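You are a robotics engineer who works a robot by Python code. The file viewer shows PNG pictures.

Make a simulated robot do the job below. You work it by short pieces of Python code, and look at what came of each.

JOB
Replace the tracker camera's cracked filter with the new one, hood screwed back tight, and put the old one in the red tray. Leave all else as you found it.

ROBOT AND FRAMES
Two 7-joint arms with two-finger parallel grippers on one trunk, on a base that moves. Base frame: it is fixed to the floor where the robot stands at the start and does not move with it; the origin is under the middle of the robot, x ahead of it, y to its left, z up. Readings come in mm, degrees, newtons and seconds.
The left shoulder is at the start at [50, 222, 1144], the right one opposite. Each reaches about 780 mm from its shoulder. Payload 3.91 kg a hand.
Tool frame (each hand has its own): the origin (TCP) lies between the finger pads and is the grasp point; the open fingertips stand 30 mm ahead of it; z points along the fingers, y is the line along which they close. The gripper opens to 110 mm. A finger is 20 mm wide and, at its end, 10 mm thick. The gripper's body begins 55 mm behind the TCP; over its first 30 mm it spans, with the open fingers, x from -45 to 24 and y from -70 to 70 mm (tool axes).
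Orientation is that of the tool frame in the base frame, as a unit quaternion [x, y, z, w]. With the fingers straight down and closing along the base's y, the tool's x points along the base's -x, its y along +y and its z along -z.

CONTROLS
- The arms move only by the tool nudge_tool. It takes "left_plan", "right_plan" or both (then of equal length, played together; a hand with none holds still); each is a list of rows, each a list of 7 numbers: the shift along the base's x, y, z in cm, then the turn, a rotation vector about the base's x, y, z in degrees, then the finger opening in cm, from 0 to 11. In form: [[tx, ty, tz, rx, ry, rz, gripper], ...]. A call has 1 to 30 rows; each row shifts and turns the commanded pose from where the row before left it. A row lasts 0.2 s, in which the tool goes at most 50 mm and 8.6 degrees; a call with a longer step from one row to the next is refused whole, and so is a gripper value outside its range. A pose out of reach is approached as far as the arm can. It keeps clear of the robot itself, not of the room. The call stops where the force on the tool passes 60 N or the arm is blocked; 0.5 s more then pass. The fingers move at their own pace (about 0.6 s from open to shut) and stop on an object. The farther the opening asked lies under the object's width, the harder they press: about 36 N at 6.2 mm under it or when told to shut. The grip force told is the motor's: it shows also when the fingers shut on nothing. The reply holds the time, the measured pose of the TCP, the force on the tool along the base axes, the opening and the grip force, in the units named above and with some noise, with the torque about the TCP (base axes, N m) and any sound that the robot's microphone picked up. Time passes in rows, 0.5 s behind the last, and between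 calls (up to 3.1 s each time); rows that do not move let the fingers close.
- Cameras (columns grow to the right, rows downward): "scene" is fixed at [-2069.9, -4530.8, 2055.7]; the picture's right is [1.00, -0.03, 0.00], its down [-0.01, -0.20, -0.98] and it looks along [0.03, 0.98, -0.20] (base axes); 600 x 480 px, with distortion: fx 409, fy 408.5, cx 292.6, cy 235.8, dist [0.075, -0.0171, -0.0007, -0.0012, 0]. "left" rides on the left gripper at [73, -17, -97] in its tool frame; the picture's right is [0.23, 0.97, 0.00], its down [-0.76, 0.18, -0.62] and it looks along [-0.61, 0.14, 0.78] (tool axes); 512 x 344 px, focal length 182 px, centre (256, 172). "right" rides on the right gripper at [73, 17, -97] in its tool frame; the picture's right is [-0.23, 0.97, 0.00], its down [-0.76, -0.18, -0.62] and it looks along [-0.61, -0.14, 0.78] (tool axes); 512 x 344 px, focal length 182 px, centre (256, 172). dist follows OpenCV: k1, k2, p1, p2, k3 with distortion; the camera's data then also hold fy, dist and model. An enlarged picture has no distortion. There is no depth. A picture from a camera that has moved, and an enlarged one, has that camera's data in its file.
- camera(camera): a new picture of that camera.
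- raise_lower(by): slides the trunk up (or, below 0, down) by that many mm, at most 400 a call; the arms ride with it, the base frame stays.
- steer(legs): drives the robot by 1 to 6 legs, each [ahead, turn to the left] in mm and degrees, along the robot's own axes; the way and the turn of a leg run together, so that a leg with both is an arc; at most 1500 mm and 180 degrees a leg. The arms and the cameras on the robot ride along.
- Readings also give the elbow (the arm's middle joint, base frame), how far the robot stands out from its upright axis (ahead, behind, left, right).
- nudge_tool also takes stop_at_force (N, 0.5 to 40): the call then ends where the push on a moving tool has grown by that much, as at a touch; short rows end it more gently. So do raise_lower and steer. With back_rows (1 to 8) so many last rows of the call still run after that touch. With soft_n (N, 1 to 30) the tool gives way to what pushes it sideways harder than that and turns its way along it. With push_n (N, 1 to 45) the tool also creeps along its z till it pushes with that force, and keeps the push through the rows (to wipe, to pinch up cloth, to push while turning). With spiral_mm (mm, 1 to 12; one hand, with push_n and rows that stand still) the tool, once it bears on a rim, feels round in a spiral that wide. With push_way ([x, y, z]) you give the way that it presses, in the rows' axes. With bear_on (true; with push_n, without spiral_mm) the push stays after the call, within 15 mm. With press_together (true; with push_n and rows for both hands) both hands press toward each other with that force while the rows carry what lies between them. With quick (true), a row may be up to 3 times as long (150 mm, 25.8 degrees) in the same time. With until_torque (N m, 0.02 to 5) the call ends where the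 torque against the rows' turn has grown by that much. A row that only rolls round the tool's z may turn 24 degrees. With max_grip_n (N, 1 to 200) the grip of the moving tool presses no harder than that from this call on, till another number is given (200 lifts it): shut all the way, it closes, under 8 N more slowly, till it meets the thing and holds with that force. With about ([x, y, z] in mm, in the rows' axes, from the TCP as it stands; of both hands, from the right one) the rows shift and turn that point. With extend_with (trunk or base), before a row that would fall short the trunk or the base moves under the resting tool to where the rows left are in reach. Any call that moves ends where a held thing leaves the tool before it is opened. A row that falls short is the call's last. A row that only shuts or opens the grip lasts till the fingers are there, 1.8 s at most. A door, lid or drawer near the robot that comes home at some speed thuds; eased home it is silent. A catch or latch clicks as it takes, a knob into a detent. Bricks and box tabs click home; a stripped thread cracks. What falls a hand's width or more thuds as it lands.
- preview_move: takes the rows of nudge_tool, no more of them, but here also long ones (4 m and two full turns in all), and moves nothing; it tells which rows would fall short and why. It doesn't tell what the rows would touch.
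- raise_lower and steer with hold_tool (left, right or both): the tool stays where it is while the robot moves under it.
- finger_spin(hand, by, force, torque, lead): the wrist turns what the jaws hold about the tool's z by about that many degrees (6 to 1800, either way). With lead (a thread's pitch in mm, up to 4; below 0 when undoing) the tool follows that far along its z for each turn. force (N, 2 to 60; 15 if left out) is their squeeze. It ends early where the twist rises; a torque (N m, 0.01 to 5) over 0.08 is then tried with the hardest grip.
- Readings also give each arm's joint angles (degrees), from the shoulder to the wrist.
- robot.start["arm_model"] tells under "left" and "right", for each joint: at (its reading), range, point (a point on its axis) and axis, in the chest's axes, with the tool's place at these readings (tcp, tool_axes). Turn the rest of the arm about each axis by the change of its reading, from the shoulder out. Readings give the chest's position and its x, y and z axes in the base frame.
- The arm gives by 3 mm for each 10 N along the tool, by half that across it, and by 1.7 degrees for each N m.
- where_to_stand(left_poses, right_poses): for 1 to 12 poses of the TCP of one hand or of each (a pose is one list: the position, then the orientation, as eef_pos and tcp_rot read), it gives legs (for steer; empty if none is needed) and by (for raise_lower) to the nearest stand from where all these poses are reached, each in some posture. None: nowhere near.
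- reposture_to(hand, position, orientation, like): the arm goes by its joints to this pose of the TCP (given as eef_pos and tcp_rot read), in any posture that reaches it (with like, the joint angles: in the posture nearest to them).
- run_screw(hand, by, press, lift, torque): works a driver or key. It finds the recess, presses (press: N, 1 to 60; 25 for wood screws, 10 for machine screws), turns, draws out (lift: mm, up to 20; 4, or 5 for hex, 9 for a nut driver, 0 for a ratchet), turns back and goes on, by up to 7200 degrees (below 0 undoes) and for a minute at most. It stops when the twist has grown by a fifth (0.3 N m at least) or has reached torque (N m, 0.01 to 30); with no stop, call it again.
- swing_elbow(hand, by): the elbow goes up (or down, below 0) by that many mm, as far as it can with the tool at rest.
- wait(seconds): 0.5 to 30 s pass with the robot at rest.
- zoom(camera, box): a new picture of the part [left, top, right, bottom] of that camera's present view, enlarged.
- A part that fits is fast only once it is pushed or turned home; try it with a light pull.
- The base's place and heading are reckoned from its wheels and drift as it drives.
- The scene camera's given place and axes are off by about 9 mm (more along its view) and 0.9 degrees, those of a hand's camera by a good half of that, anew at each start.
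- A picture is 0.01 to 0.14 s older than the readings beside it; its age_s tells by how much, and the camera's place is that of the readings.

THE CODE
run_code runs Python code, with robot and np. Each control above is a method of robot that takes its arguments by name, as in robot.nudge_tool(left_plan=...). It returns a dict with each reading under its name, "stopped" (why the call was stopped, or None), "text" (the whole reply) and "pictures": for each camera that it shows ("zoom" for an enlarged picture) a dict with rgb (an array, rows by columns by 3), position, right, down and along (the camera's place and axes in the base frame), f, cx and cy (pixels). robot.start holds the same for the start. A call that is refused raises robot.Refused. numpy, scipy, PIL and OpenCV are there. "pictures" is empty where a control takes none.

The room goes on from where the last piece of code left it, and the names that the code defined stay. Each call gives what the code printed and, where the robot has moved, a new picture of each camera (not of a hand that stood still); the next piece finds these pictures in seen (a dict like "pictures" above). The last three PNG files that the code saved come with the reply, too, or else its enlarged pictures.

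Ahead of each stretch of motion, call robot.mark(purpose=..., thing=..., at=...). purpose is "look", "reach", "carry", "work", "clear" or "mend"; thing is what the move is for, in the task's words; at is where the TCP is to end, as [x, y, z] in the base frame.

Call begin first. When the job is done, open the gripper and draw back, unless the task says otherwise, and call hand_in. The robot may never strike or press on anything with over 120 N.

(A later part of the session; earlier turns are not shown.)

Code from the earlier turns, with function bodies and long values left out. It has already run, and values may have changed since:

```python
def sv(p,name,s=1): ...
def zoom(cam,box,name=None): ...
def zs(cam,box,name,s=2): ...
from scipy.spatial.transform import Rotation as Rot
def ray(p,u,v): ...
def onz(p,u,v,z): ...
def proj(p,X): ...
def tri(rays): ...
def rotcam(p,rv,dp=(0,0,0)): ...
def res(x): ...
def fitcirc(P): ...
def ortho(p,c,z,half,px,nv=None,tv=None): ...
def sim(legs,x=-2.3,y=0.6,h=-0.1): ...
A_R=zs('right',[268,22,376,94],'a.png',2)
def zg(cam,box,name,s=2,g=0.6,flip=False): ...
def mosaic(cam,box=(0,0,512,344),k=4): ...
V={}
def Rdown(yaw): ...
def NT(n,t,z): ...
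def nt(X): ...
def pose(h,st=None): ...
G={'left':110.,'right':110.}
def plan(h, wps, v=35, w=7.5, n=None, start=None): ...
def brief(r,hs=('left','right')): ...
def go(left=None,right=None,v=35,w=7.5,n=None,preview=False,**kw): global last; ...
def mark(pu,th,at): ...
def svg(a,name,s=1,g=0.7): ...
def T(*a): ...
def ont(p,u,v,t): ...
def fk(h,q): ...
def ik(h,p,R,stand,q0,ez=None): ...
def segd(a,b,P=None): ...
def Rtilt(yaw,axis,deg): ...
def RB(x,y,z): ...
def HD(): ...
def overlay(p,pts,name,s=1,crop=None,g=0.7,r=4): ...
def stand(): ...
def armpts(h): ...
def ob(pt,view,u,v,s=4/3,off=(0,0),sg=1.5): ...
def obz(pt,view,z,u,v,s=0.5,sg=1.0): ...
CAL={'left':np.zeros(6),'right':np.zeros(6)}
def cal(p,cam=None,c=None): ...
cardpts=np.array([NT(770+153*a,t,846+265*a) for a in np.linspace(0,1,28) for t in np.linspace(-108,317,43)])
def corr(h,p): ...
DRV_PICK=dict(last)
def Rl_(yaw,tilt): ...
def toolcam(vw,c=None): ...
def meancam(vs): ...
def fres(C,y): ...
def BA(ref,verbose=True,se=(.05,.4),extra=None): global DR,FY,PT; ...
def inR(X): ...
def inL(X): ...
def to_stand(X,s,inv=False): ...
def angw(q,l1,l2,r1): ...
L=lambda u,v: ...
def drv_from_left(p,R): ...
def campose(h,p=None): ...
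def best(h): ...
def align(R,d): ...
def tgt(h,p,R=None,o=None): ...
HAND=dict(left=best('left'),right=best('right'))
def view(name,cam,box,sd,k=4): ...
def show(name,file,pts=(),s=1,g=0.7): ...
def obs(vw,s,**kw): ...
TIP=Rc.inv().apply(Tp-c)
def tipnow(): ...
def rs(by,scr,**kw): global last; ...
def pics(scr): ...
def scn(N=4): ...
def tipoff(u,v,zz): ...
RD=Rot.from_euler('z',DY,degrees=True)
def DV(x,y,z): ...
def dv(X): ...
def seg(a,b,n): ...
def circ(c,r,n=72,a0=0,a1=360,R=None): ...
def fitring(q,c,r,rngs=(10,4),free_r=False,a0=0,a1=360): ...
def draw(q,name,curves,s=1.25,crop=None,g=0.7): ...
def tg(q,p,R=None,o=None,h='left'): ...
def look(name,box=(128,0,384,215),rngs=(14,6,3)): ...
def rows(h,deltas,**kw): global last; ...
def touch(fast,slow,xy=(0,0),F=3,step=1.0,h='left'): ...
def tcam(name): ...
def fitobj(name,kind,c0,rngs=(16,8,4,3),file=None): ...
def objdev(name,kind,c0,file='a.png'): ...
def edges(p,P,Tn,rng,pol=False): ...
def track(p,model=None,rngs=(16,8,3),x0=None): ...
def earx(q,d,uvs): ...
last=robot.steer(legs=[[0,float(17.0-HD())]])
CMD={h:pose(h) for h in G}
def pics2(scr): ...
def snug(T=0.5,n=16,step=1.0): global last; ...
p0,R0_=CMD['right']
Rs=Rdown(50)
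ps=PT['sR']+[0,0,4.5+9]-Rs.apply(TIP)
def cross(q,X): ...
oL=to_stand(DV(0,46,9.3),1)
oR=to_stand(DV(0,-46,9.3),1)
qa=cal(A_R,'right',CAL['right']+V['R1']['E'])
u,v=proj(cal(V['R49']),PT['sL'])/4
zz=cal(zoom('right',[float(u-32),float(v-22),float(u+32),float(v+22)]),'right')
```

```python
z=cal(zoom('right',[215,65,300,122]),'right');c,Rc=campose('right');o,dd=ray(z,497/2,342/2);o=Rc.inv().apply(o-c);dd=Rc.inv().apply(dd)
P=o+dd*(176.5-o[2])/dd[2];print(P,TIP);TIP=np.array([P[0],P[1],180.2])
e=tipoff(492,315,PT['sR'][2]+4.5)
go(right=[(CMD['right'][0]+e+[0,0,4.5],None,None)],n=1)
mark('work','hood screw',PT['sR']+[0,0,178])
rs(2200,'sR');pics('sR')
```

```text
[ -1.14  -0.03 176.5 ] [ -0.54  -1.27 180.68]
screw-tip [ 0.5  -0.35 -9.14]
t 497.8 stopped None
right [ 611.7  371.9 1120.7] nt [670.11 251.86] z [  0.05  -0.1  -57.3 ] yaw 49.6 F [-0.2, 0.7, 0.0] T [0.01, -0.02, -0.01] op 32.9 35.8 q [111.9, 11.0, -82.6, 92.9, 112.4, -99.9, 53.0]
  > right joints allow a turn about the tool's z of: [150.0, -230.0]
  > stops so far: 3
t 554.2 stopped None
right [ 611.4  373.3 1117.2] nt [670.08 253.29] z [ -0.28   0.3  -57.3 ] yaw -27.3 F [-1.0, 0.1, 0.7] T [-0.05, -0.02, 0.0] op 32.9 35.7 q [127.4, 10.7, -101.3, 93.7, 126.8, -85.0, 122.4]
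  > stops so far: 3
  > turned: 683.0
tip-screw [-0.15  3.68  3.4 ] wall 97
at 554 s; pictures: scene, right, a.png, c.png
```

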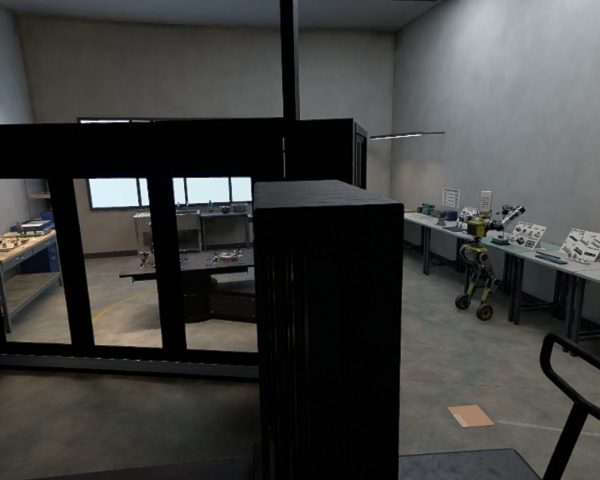

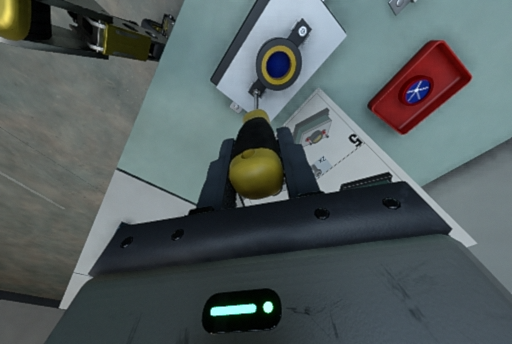

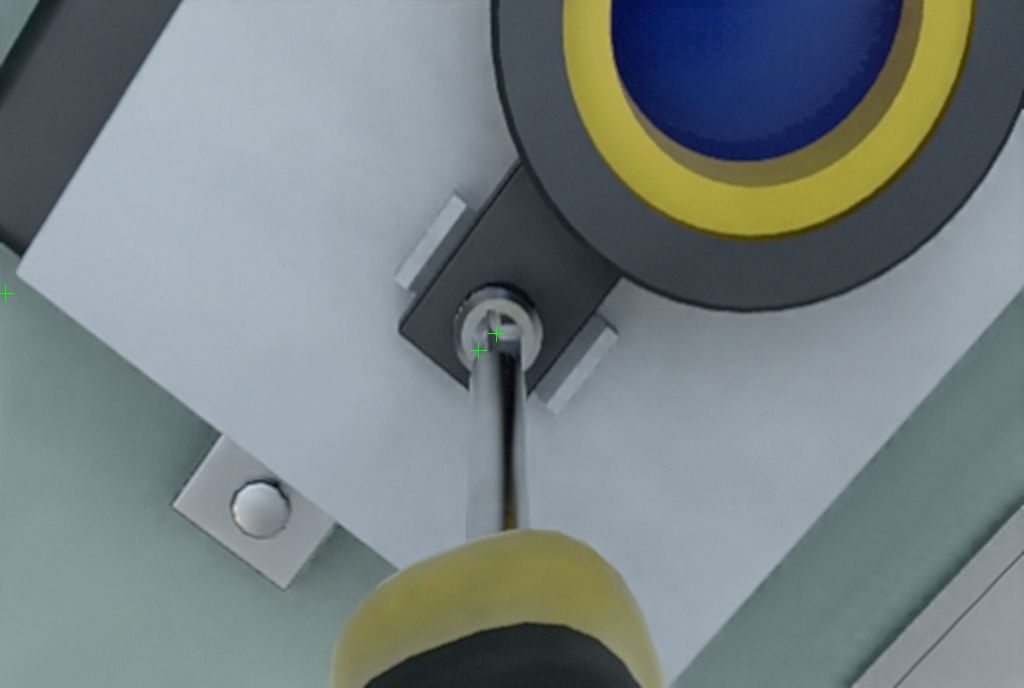

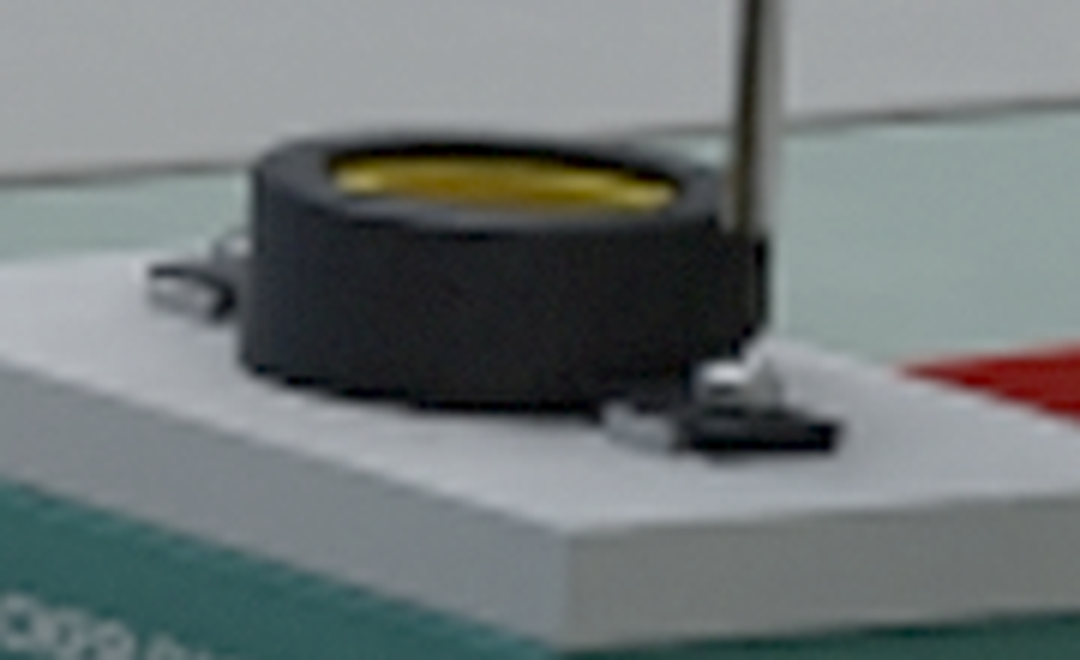

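```python
rs(1300,'sR',press=12);pics('sR')
```

```text
t 601.4 stopped the twist has grown
right [ 609.9  372.  1109.4] nt [668.36 252.29] z [  0.53  -0.44 -57.3 ] yaw 100.7 F [-0.9, 1.0, -1.1] T [-0.03, -0.03, -0.02] op 32.5 36.1 q [111.9, 11.2, -84.8, 94.7, 111.9, -97.7, 2.6]
  > stops so far: 3
  > turned: 782.0
  > stopped: the twist has grown
tip-screw [ 0.19 -0.28 -3.7 ] wall 81
at 601 s; pictures: scene, right, a.png, c.png
```

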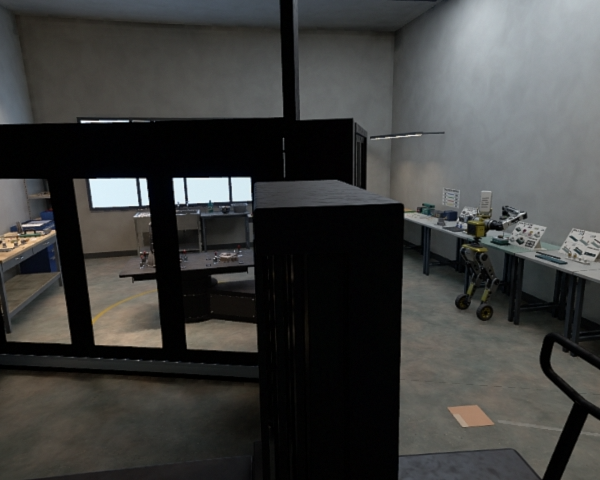

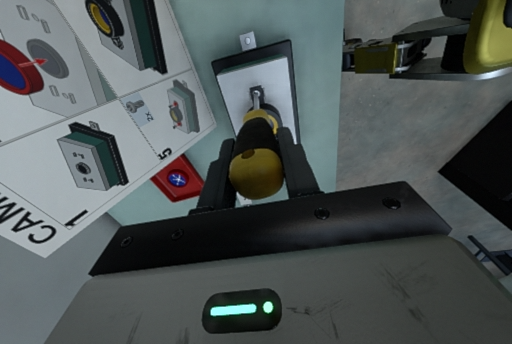

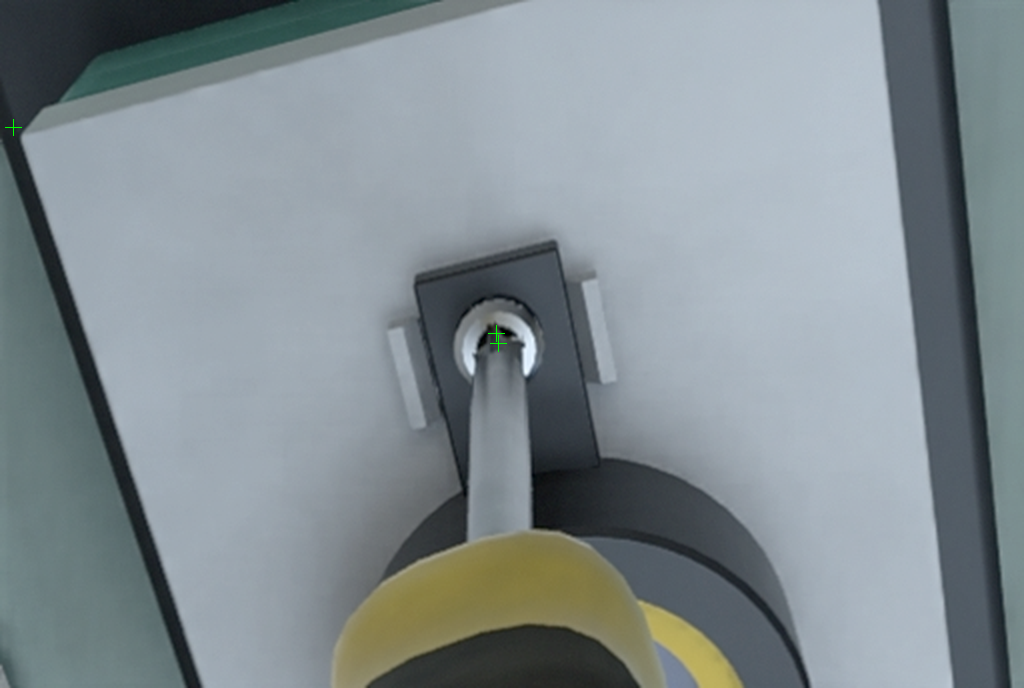

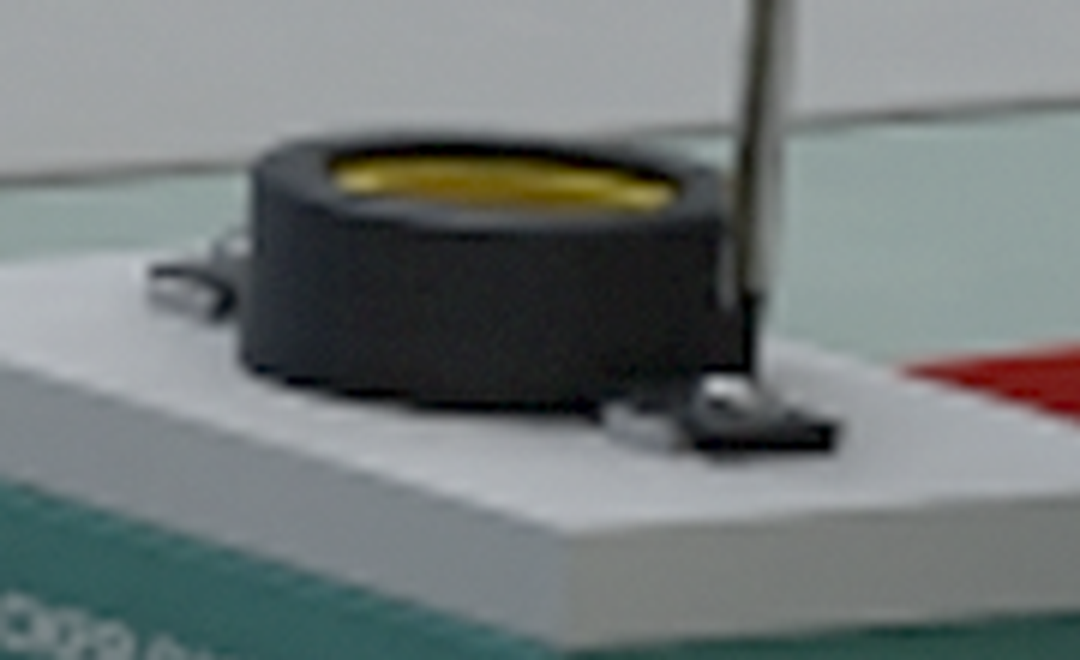

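```python
snug(n=24);pics('sR')
```

```text
t 606.8 stopped stopped in row 19 (right hand): the torque grew by the amount asked; the commanded pose is now the measured one
right [ 610.1  372.3 1109.3] nt [668.62 252.55] z [  0.31  -0.5  -57.3 ] yaw 86.6 F [-0.8, 0.8, 0.2] T [0.01, 0.03, 0.01] op 32.5 35.8 q [112.6, 11.1, -85.7, 94.4, 112.7, -97.1, 16.3]
  > right joints allow a turn about the tool's z of: [190.0, -190.0]
  > stops so far: 3
  > stopped in row 19 (right hand): the torque grew by the amount asked; the commanded pose is now the measured one
turned [  0.05   0.1  -14.11]
at 607 s; pictures: scene, right, a.png, c.png
```

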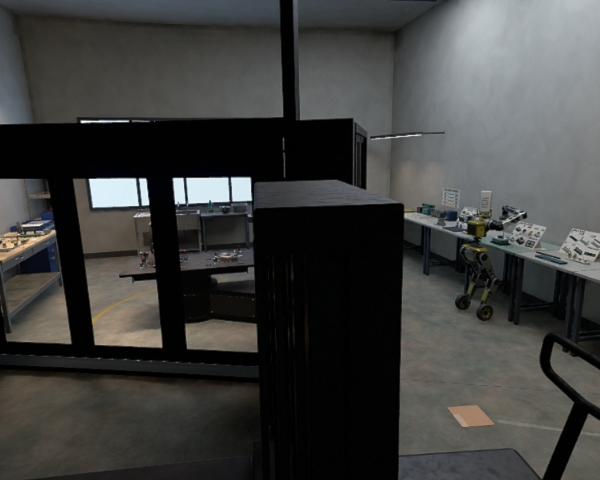

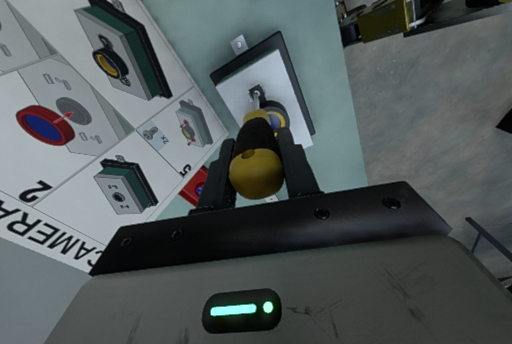

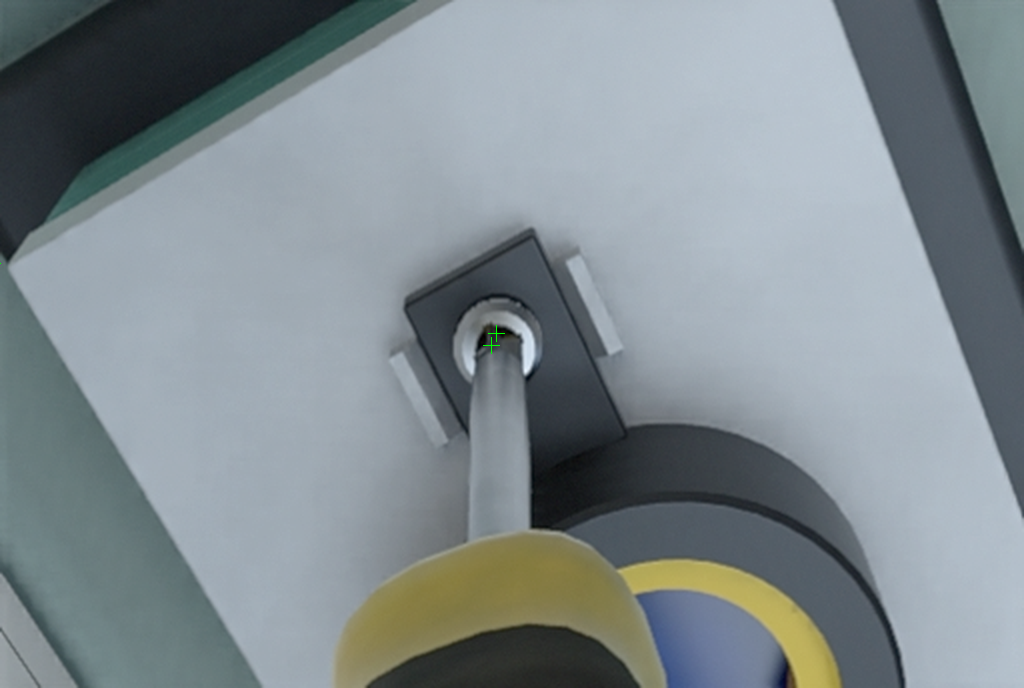

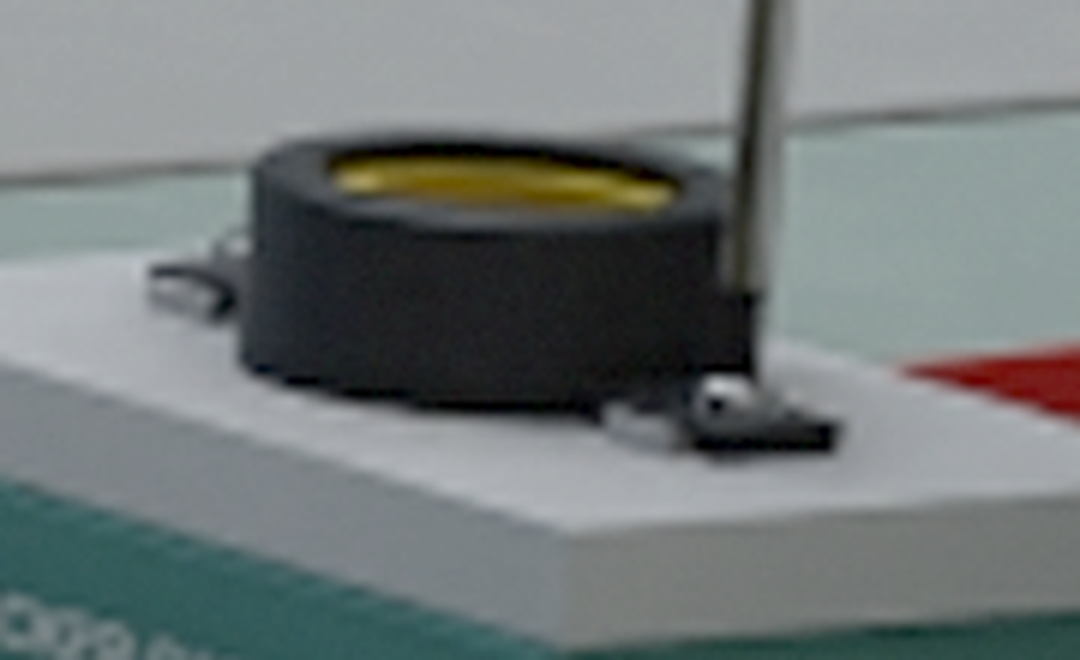

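```python
Rz=Rot.from_euler('z',HD()+34.1,degrees=True);c2=np.array([269.4,244,0]);cn=np.r_[last['chest position'][:2],0]
tr=lambda pr:(cn+Rz.apply(pr[0]-c2)+[0,0,8],Rz*pr[1])
HR,HL=tr(HAND['right']),tr(HAND['left']);print(nt(HR[0]+HR[1].apply(TIP)))
p0,R0_=CMD['right']
mark('carry','screwdriver',HR[0])
wr=[(p0+[0,0,15],R0_,None),(p0+[0,0,42],Rdown(92),None),(HR[0],HR[1],None)]
wl=[(NT(672,430,1085),None,66),(HL[0]+HL[1].apply([5,0,-42]),HL[1],52)]
go(right=wr,left=wl,n=9)
view('L50','left',(128,0,384,215),5);b,Rb=best('right')
show('L50','a.png',[b+Rb.apply([-0.6,0,s]) for s in(-30,0,30,53.3,77,164,180)],1.25)
view('R50','right',(192,0,320,129),5);show('R50','b.png',[],2)
zg('scene',[490,210,525,246],'c.png');
```

```text
[679.26 262.12 979.66]
t 609.0 stopped None
left [ 616.   389.8 1145.4] nt [677.66 268.65] z [ 10.61 -35.37 -43.81] yaw -73.2 F [0.7, 0.4, -0.9] T [0.03, 0.01, 0.01] op 51.9 0.1 q [88.7, 38.8, -58.4, 111.7, 111.2, -79.9, -13.3]
right [ 631.6  338.1 1153.5] nt [683.39 214.95] z [ -3.68  14.32 -55.36] yaw 107.1 F [0.2, -0.1, -1.7] T [-0.07, 0.01, 0.0] op 32.5 36.2 q [107.9, 25.0, -74.1, 100.4, 112.8, -94.3, -7.8]
  > left joints allow a turn about the tool's z of: [160.0, -220.0]
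  > right joints allow a turn about the tool's z of: [210.0, -170.0]
  > stops so far: 3
at 609 s; pictures: scene, right, left, a.png, b.png, c.png
```

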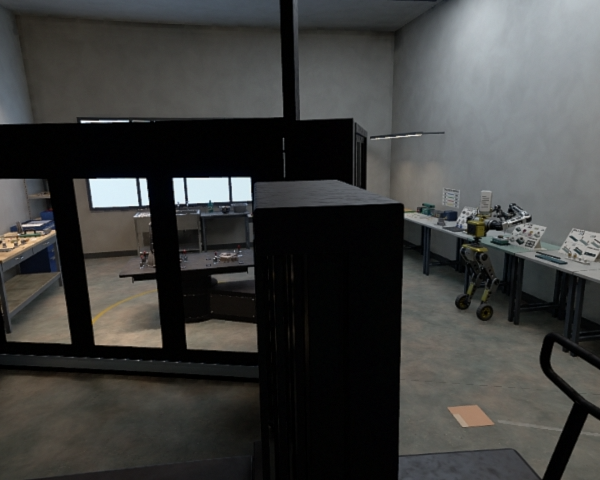

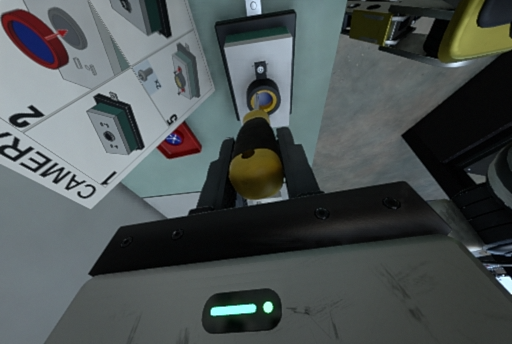

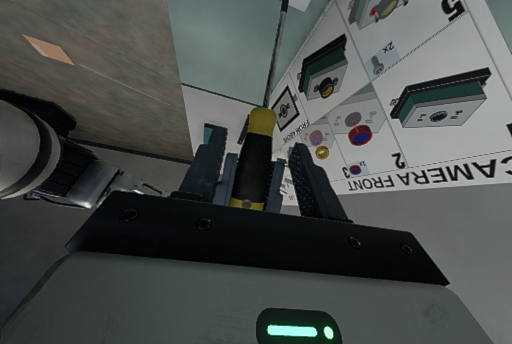

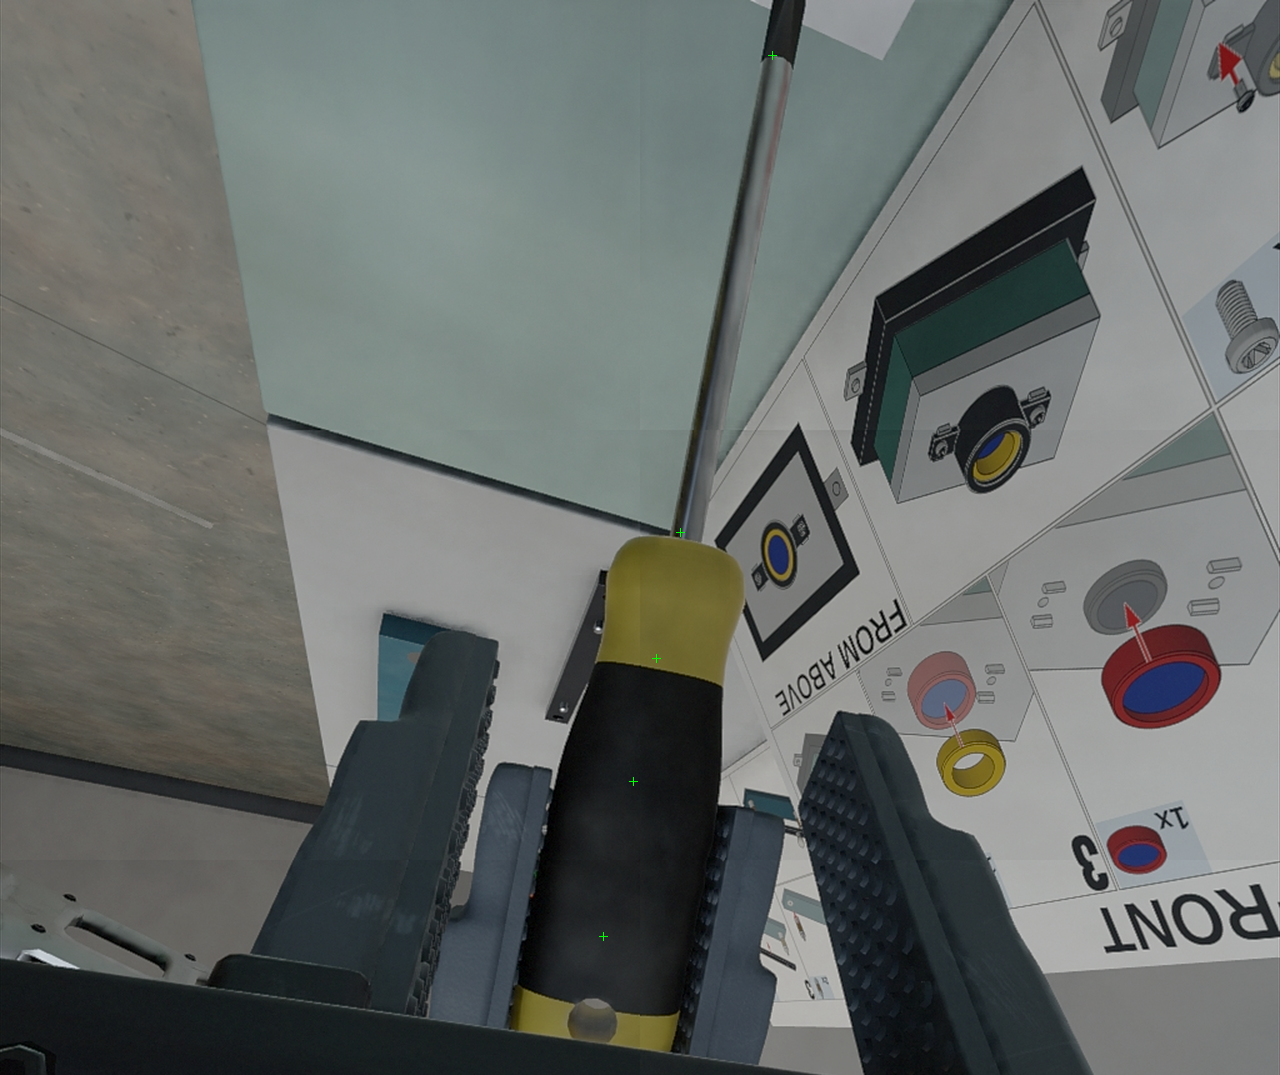

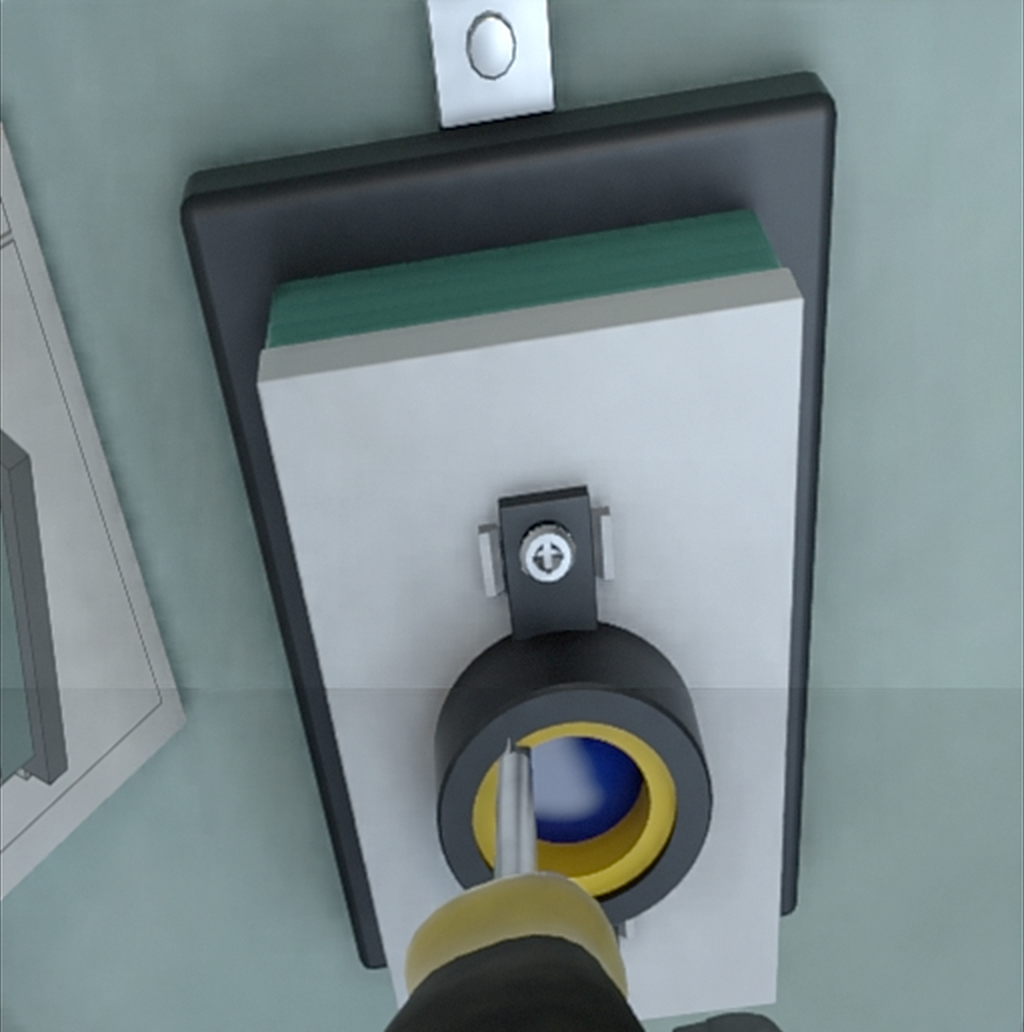

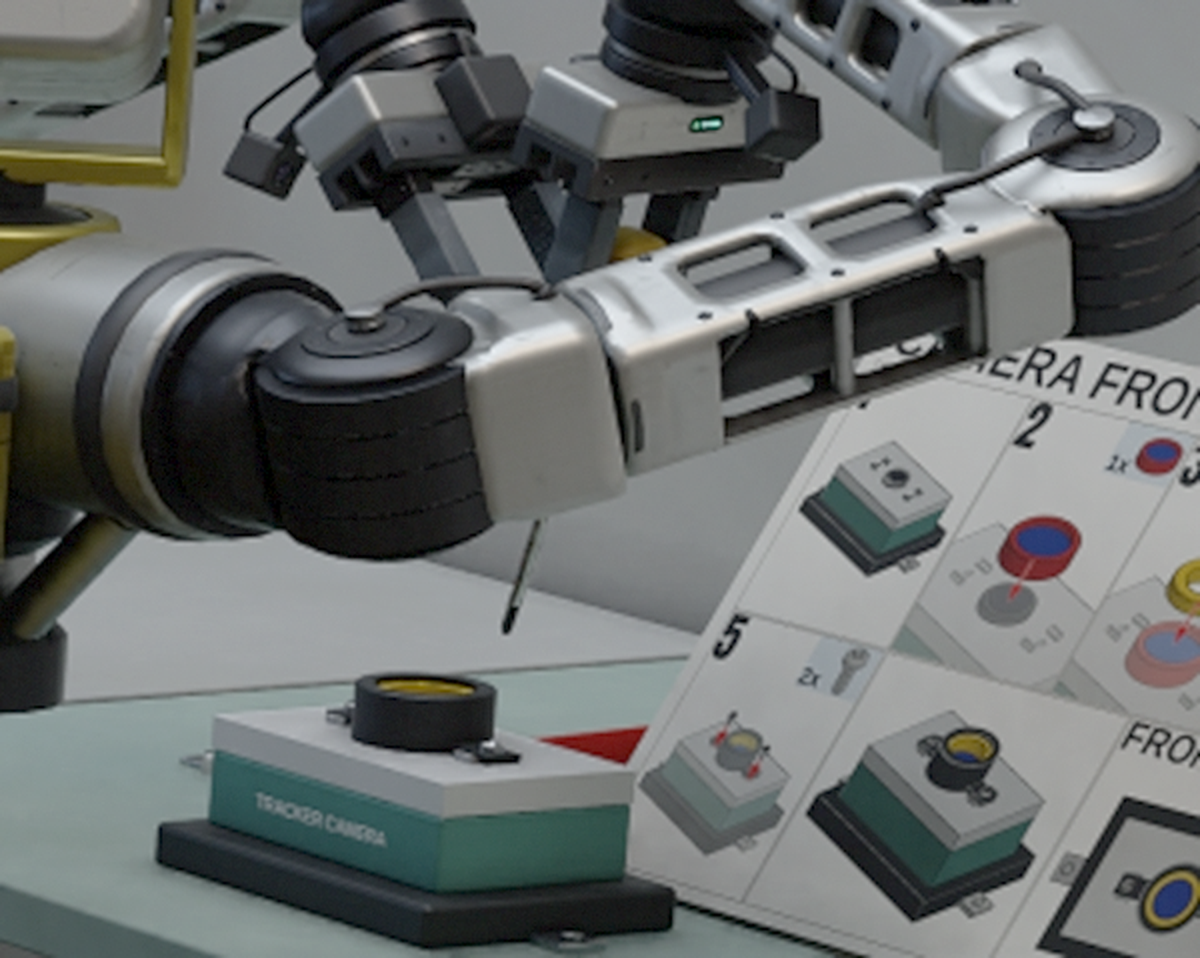

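```python
b,Rb=best('right');Hr,Hl=HAND['right'],HAND['left']
pL=b+Rb.apply(Hr[1].inv().apply(Hl[0]-Hr[0]));RL=Rb*Hr[1].inv()*Hl[1];pL=pL+RL.apply([0,0.6,0])
mark('reach','screwdriver',pL)
go(left=[tgt('left',pL+RL.apply([2,0,-10]),RL,46),tgt('left',pL,RL,42)],n=4)
l,Rl2=best('left');e=Rl2.inv().apply(pL-l);print(e)
if abs(e[1])>1.5 or abs(e[0])>3 or abs(e[2])>2: go(left=[(CMD['left'][0]+(pL-l)*0.8,None,None)],n=1)
go(left=[(None,None,0)],n=1,max_grip_n=200);brief(last,['right'])
l,Rl2=best('left');b,Rb=best('right');print(Rl2.inv().apply(b+Rb.apply([-0.5,0,53.3])-l),Rl2.inv().apply(Rb.apply([0,0,1])))
view('L51','left',(192,0,320,172),5)
svg(np.hstack([V[n]['rgb'][:688,768:1280] for n in('L8','L51')]),'a.png')
```

```text
t 610.2 stopped None
left [ 626.6  364.7 1115.4] nt [683.42 242.02] z [ 11.11 -35.67 -43.44] yaw -73.3 F [-0.6, 0.5, -0.3] T [0.01, 0.01, 0.01] op 42.3 0.1 q [86.7, 36.0, -62.7, 112.5, 106.2, -74.6, -12.4]
  > left joints allow a turn about the tool's z of: [160.0, -190.0]
  > stops so far: 3
[-0.29 -2.36 -0.34]
t 610.8 stopped None
left [ 623.5  364.2 1115.8] nt [680.28 242.1 ] z [ 11.11 -35.67 -43.44] yaw -73.3 F [0.7, 0.4, -0.4] T [-0.01, 0.02, 0.04] op 42.3 0.1 q [86.8, 36.3, -62.6, 113.2, 106.3, -74.6, -11.9]
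  > left joints allow a turn about the tool's z of: [160.0, -190.0]
  > stops so far: 3
t 611.3 stopped None
left [ 624.5  364.2 1116.1] nt [681.26 241.92] z [ 11.11 -35.67 -43.44] yaw -73.3 F [0.4, -0.1, 0.1] T [0.01, 0.03, 0.04] op 27.2 35.9 q [86.7, 36.3, -62.6, 113.1, 106.2, -74.6, -12.0]
  > left joints allow a turn about the tool's z of: [160.0, -190.0]
  > stops so far: 3
t 611.3 stopped None
right [ 631.3  338.2 1153.4] nt [683.12 215.11] z [ -3.66  14.32 -55.36] yaw 106.9 F [-1.5, -0.2, -1.3] T [-0.05, 0.04, 0.04] op 32.5 36.2 q [108.7, 25.0, -74.9, 100.2, 113.4, -93.8, -8.0]
  > left joints allow a turn about the tool's z of: [160.0, -190.0]
  > stops so far: 3
[-0.18 -0.42 19.55] [0.82 0.01 0.57]
at 611 s; pictures: scene, left, a.png
```

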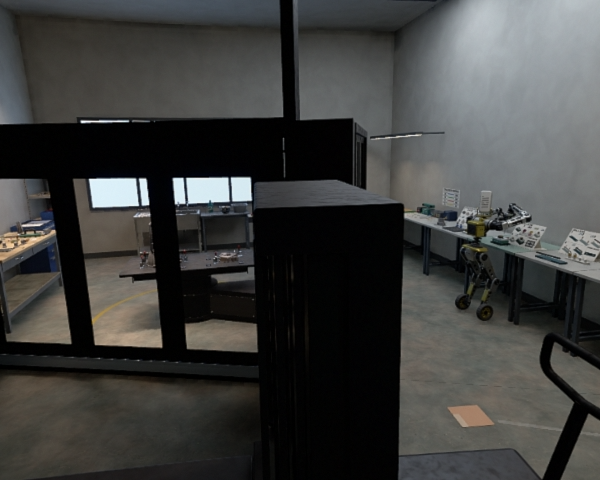

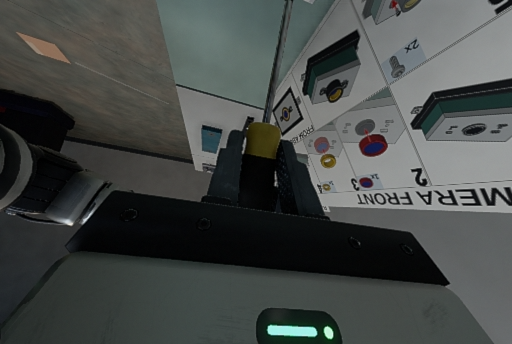

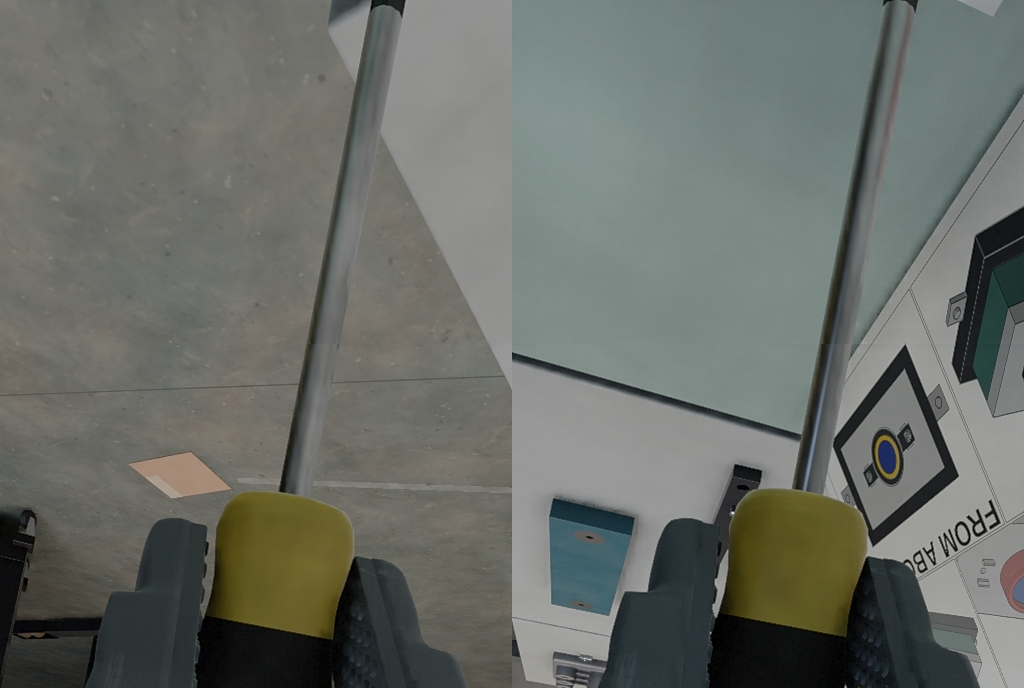

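```python
p,R=CMD['right']
P1=p+R.apply([40,0,-30]);P2=RB(350,-210,1140)
print(P1,P2,R.apply([1,0,0]),R.apply([0,0,1]))
mark('clear','screwdriver',P2)
go(right=[(None,None,52)],n=1)
go(right=[(P1,None,52)],v=25)
```

```text
[ 645.81  292.91 1171.77] [ 668.58  147.87 1140.  ] [ 0.28 -0.92 -0.26] [-0.07  0.25 -0.97]
t 611.9 stopped None
right [ 633.7  340.4 1153.7] nt [685.88 216.82] z [ -3.66  14.32 -55.36] yaw 106.9 F [-1.2, 0.6, -0.3] T [0.03, -0.01, 0.01] op 52.5 0.1 q [108.6, 25.0, -74.9, 100.0, 113.4, -93.9, -8.2]
  > right joints allow a turn about the tool's z of: [210.0, -170.0]
  > stops so far: 3
t 613.1 stopped None
right [ 646.9  292.9 1172.8] nt [690.03 167.7 ] z [ -3.77  14.38 -55.34] yaw 107.1 F [-0.4, 0.5, -0.4] T [0.01, 0.02, 0.02] op 52.5 0.1 q [109.2, 32.5, -71.9, 102.1, 116.2, -98.4, -11.6]
  > right joints allow a turn about the tool's z of: [220.0, -160.0]
  > stops so far: 3
at 613 s; pictures: scene, right
```

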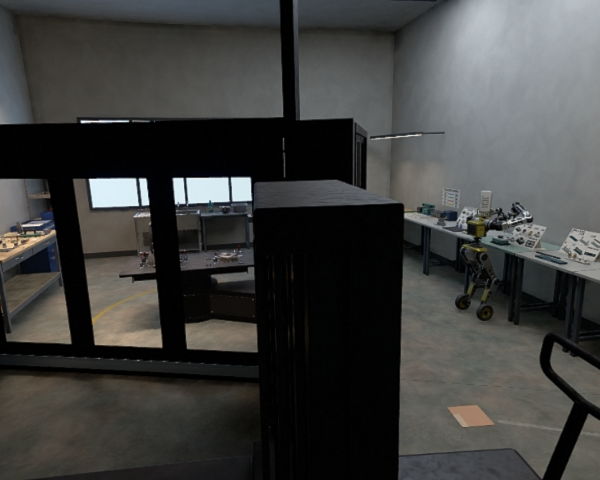

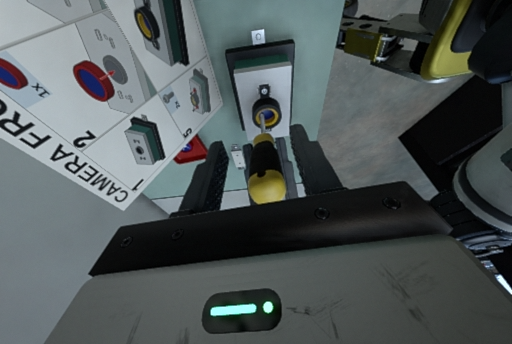

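```python
go(right=[(RB(350,-210,1140),Rdown(HD()+90),52)],preview=True)
X,Y,H=last['robot x, y, heading']
def toRB(p): return Rot.from_euler('z',-HD(),degrees=True).apply(np.array(p)-[X,Y,0])
print(toRB(pose('left')[0]),toRB(pose('right')[0]),toRB(last['left_elbow']))
```

```text
every row is in reach
[ 372.5     9.54 1115.8 ] [ 372.68  -65.13 1172.8 ] [ 295.93  385.86 1139.2 ]
at 613 s; pictures: scene
```

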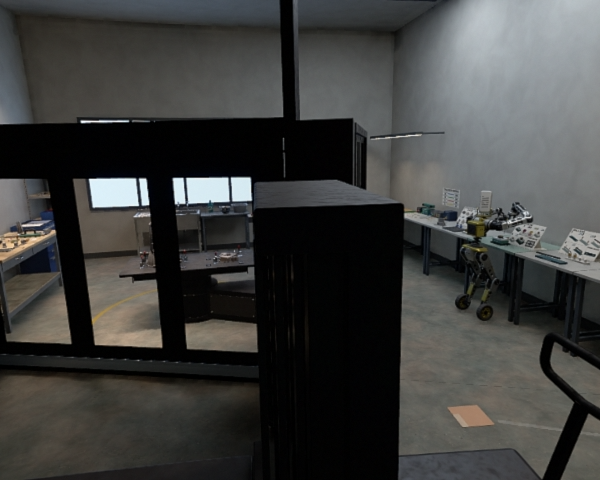

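```python
go(right=[(RB(350,-210,1140),Rdown(HD()+90),52)])
mark('carry','screwdriver',NT(1022.2,245,881))
last=robot.steer(legs=[[0,float(-34-HD())]])
CMD={h:pose(h) for h in G}
print(last['text'])
print(nt(pose('left')[0]))
```

```text
t 614.8 stopped None
right [ 667.5  147.4 1140.2] nt [683.26  20.9 ] z [  0.04   0.25 -57.3 ] yaw 107.4 F [-0.9, -0.9, -0.8] T [0.0, 0.01, 0.01] op 52.5 0.0 q [116.1, 53.6, -83.1, 113.9, 116.5, -108.1, -24.4]
  > right joints allow a turn about the tool's z of: [220.0, -150.0]
  > stops so far: 3
time: 617.6
left_eef_pos: [585.2, 41.9, 1116.1]
left_tcp_rot: [0.832, 0.433, -0.305, 0.163]
left_wrist_force: [-0.3, -0.1, 0.7]
left_wrist_torque: [-0.03, -0.01, -0.01]
left_opening: 27.2
left_gripper_force: 36.0
left_joint angles: [86.6, 36.2, -62.6, 113.0, 106.2, -74.7, -12.5]
left_elbow: [732.8, 394.7, 1136.3]
right_eef_pos: [444.6, -125.3, 1140.6]
right_tcp_rot: [-0.47, 0.883, -0.001, 0.003]
right_wrist_force: [0.5, 0.0, 0.2]
right_wrist_torque: [-0.02, 0.02, 0.01]
right_opening: 52.5
right_gripper_force: 0.1
right_joint angles: [116.1, 53.4, -83.1, 113.8, 116.5, -108.1, -24.3]
right_elbow: [204.4, -255.2, 1229.9]
trunk travel left (down, up): [-386.0, 97.0]
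robot x, y, heading: [274.8, 244.3, -33.8]
stands out: [431.0, 293.0, 452.0, 512.0]
chest position: [270.4, 243.2, 1144.6]
chest axes: [[0.8302, -0.5574, -0.0001], [0.5574, 0.8302, -0.0003], [0.0002, 0.0002, 1.0]]
stops so far: 3
[ 582.8   -67.48 1116.1 ]
at 618 s; pictures: scene, right, left
```

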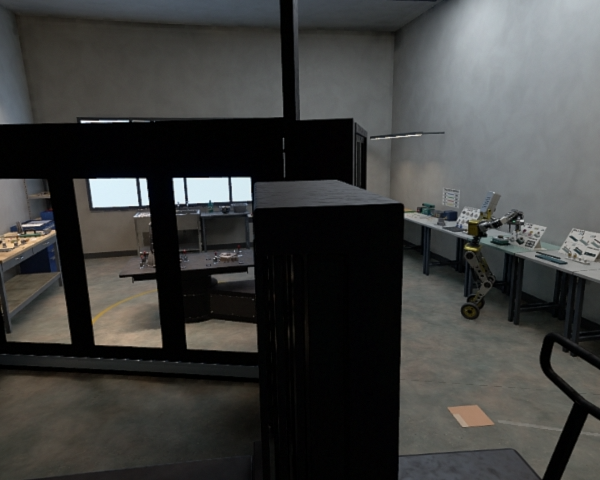

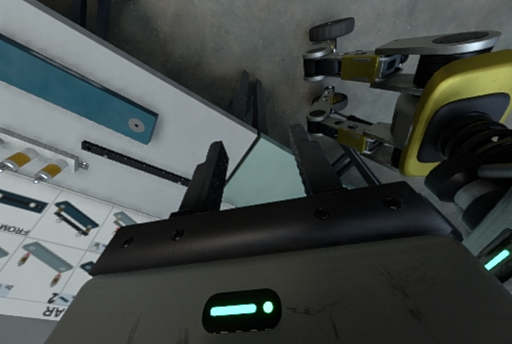

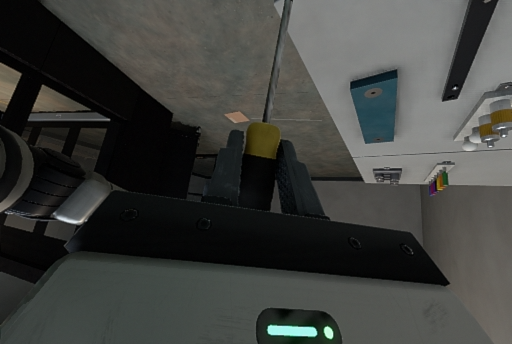

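```python
pp,Rp=pose('left',DRV_PICK)
tdir=NT(0,1,0)-NT(0,0,0)
dl=Rp.inv().apply(-tdir);print(dl)
W1=[(NT(720,320,1112),Rl_(-60,-20),None),(NT(860,455,1095),Rl_(10,-5),None),(NT(985,430,1060),Rl_(85,15),None)]
rws,_,_=plan('left',W1,35,8.2)
print(len(rws))
p,R=CMD['left']
hp=np.array([dl*125,-dl*75,[73,-17,-97],[95,-17,-97],[-45,70,-55],[-45,-70,-55],[24,70,-55],[24,-70,-55],[0,0,30]])
for r in rws:
    p=p+np.array(r[:3])*10;R=Rot.from_rotvec(np.radians(r[3:6]))*R
    Q=p+R.apply(hp)
    d=np.linalg.norm(Q[:,None]-cardpts[None],axis=2).min(1)
    print(nt(p).round(),nt(Q[0]).round(),d.min().round(),round(np.linalg.norm(r[:3])*10),round(np.linalg.norm(r[3:6]),1))
go(left=W1,w=8.2,preview=True)
```

```text
[ 0.87 -0.    0.5 ]
30
[ 589.  -50. 1116.] [618. -18. 999.] 208.0 18 3.0
[ 601.  -17. 1116.] [ 628.   22. 1000.] 200.0 36 5.9
[ 613.   17. 1115.] [ 636.   63. 1001.] 193.0 36 5.9
[ 625.   51. 1115.] [ 644.  102. 1002.] 187.0 36 5.9
[ 637.   85. 1114.] [ 652.  142. 1004.] 181.0 36 5.9
[ 649.  119. 1114.] [ 659.  180. 1005.] 176.0 36 5.9
[ 661.  153. 1114.] [ 666.  219. 1007.] 171.0 36 5.9
[ 673.  187. 1113.] [ 672.  256. 1009.] 167.0 36 5.9
[ 685.  221. 1113.] [ 678.  293. 1011.] 163.0 36 5.9
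[ 697.  255. 1113.] [ 683.  329. 1013.] 159.0 36 5.9
[ 709.  289. 1112.] [ 689.  365. 1015.] 155.0 36 5.9
[ 722.  322. 1112.] [ 694.  397. 1017.] 144.0 35 6.2
[ 738.  338. 1110.] [ 697.  410. 1017.] 131.0 23 8.4
[ 755.  353. 1108.] [ 701.  421. 1018.] 125.0 23 8.4
[ 771.  369. 1106.] [ 706.  430. 1018.] 120.0 23 8.4
[ 788.  385. 1104.] [ 712.  438. 1019.] 106.0 23 8.4
[ 804.  401. 1102.] [ 719.  444. 1020.] 98.0 23 8.4
[ 821.  417. 1100.] [ 729.  448. 1021.] 101.0 23 8.4
[ 838.  433. 1098.] [ 740.  452. 1022.] 89.0 23 8.4
[ 854.  449. 1096.] [ 752.  455. 1023.] 82.0 23 8.4
[ 869.  453. 1093.] [ 765.  444. 1023.] 82.0 16 8.4
[ 882.  451. 1089.] [ 779.  425. 1023.] 87.0 14 8.4
[ 896.  448. 1085.] [ 795.  406. 1024.] 72.0 14 8.4
[ 910.  445. 1081.] [ 814.  388. 1024.] 67.0 14 8.4
[ 923.  442. 1077.] [ 835.  371. 1025.] 63.0 14 8.4
[ 937.  440. 1073.] [ 858.  355. 1026.] 41.0 14 8.4
[ 951.  437. 1070.] [ 883.  341. 1027.] 25.0 14 8.4
[ 964.  434. 1066.] [ 910.  328. 1028.] 32.0 14 8.4
[ 978.  431. 1062.] [ 938.  318. 1028.] 55.0 14 8.4
[ 985.  430. 1060.] [ 952.  314. 1028.] 67.0 7 4.2
every row is in reach
at 618 s; pictures: scene
```

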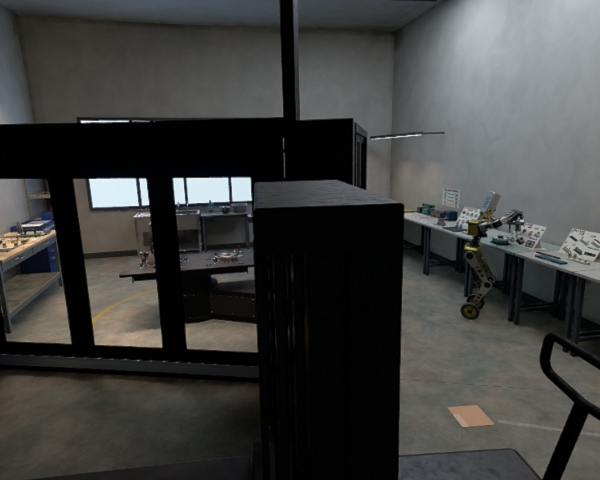

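```python
W1=[(NT(720,320,1112),Rl_(-60,-20),None),(NT(860,465,1095),Rl_(10,-5),None),(NT(985,440,1060),Rl_(85,15),None)]
rws,_,_=plan('left',W1,35,8.2)
print(max(np.linalg.norm(r[3:6]) for r in rws))
t=robot.preview_move(left_plan=rws)['text'];print(t)
if 'every row' in t:
    go(left=W1,w=8.2)
    pts=armpts('left');print(nt(np.array(last['left_elbow'])),segd(pts[3],pts[5]))
```

```text
8.44610109525937
every row is in reach
t 624.0 stopped None
left [ 885.5  613.5 1059.1] nt [984.01 438.43] z [ -1.54 -14.49 -55.42] yaw 84.9 F [-1.2, -1.1, -0.2] T [0.01, 0.03, 0.0] op 27.1 36.2 q [58.7, 89.2, -34.5, 56.2, 91.3, -111.0, 88.5]
  > left joints allow a turn about the tool's z of: [260.0, -80.0]
  > stops so far: 3
[ 728.23  510.98 1149.4 ] 204.3321331350482
at 624 s; pictures: scene, left
```

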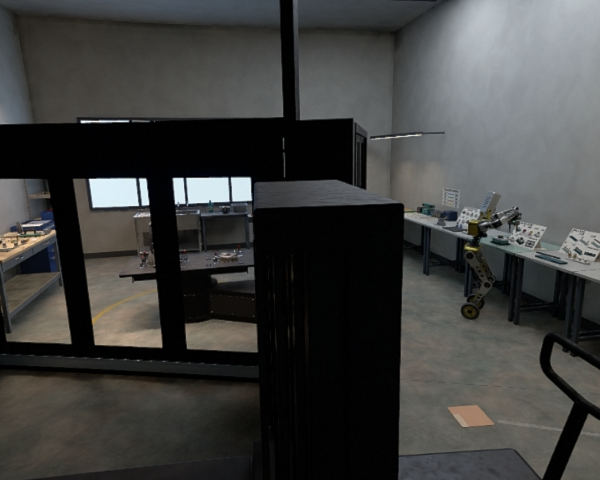

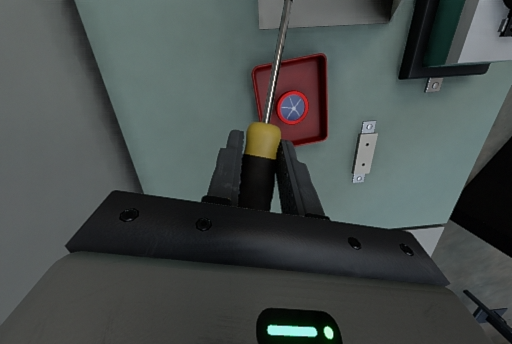

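```python
W2=[(NT(1020,335,985),Rl_(100.7,27),None)]
go(left=W2+[(NT(1023,255,915),Rl_(100.7,30),None),(NT(1022,250,878),Rl_(100.7,30),None)],preview=True)
go(left=W2,v=30)
pts=armpts('left');print(nt(np.array(last['left_elbow'])),segd(pts[3],pts[5]),[nt(q).round() for q in pts])
print(nt(np.array(DRV_PICK['left_elbow'])))
```

```text
every row is in reach
t 625.8 stopped None
left [939.9 518.5 982.9] nt [1019.83  334.98] z [  4.47 -25.49 -51.12] yaw 100.5 F [-0.3, -0.2, 0.1] T [0.02, 0.01, -0.01] op 27.1 36.1 q [49.2, 83.0, -38.9, 58.8, 106.2, -88.3, 108.6]
  > left joints allow a turn about the tool's z of: [280.0, -60.0]
  > stops so far: 3
[ 740.77  486.83 1125.2 ] 129.0100442186464 [array([ 457.,  266., 1145.]), array([ 502.,  312., 1145.]), array([ 570.,  370., 1138.]), array([ 742.,  489., 1125.]), array([ 835.,  480., 1132.]), array([1021.,  421., 1154.]), array([1020.,  396., 1105.])]
[ 754.59  442.59 1056.7 ]
at 626 s; pictures: scene, left
```

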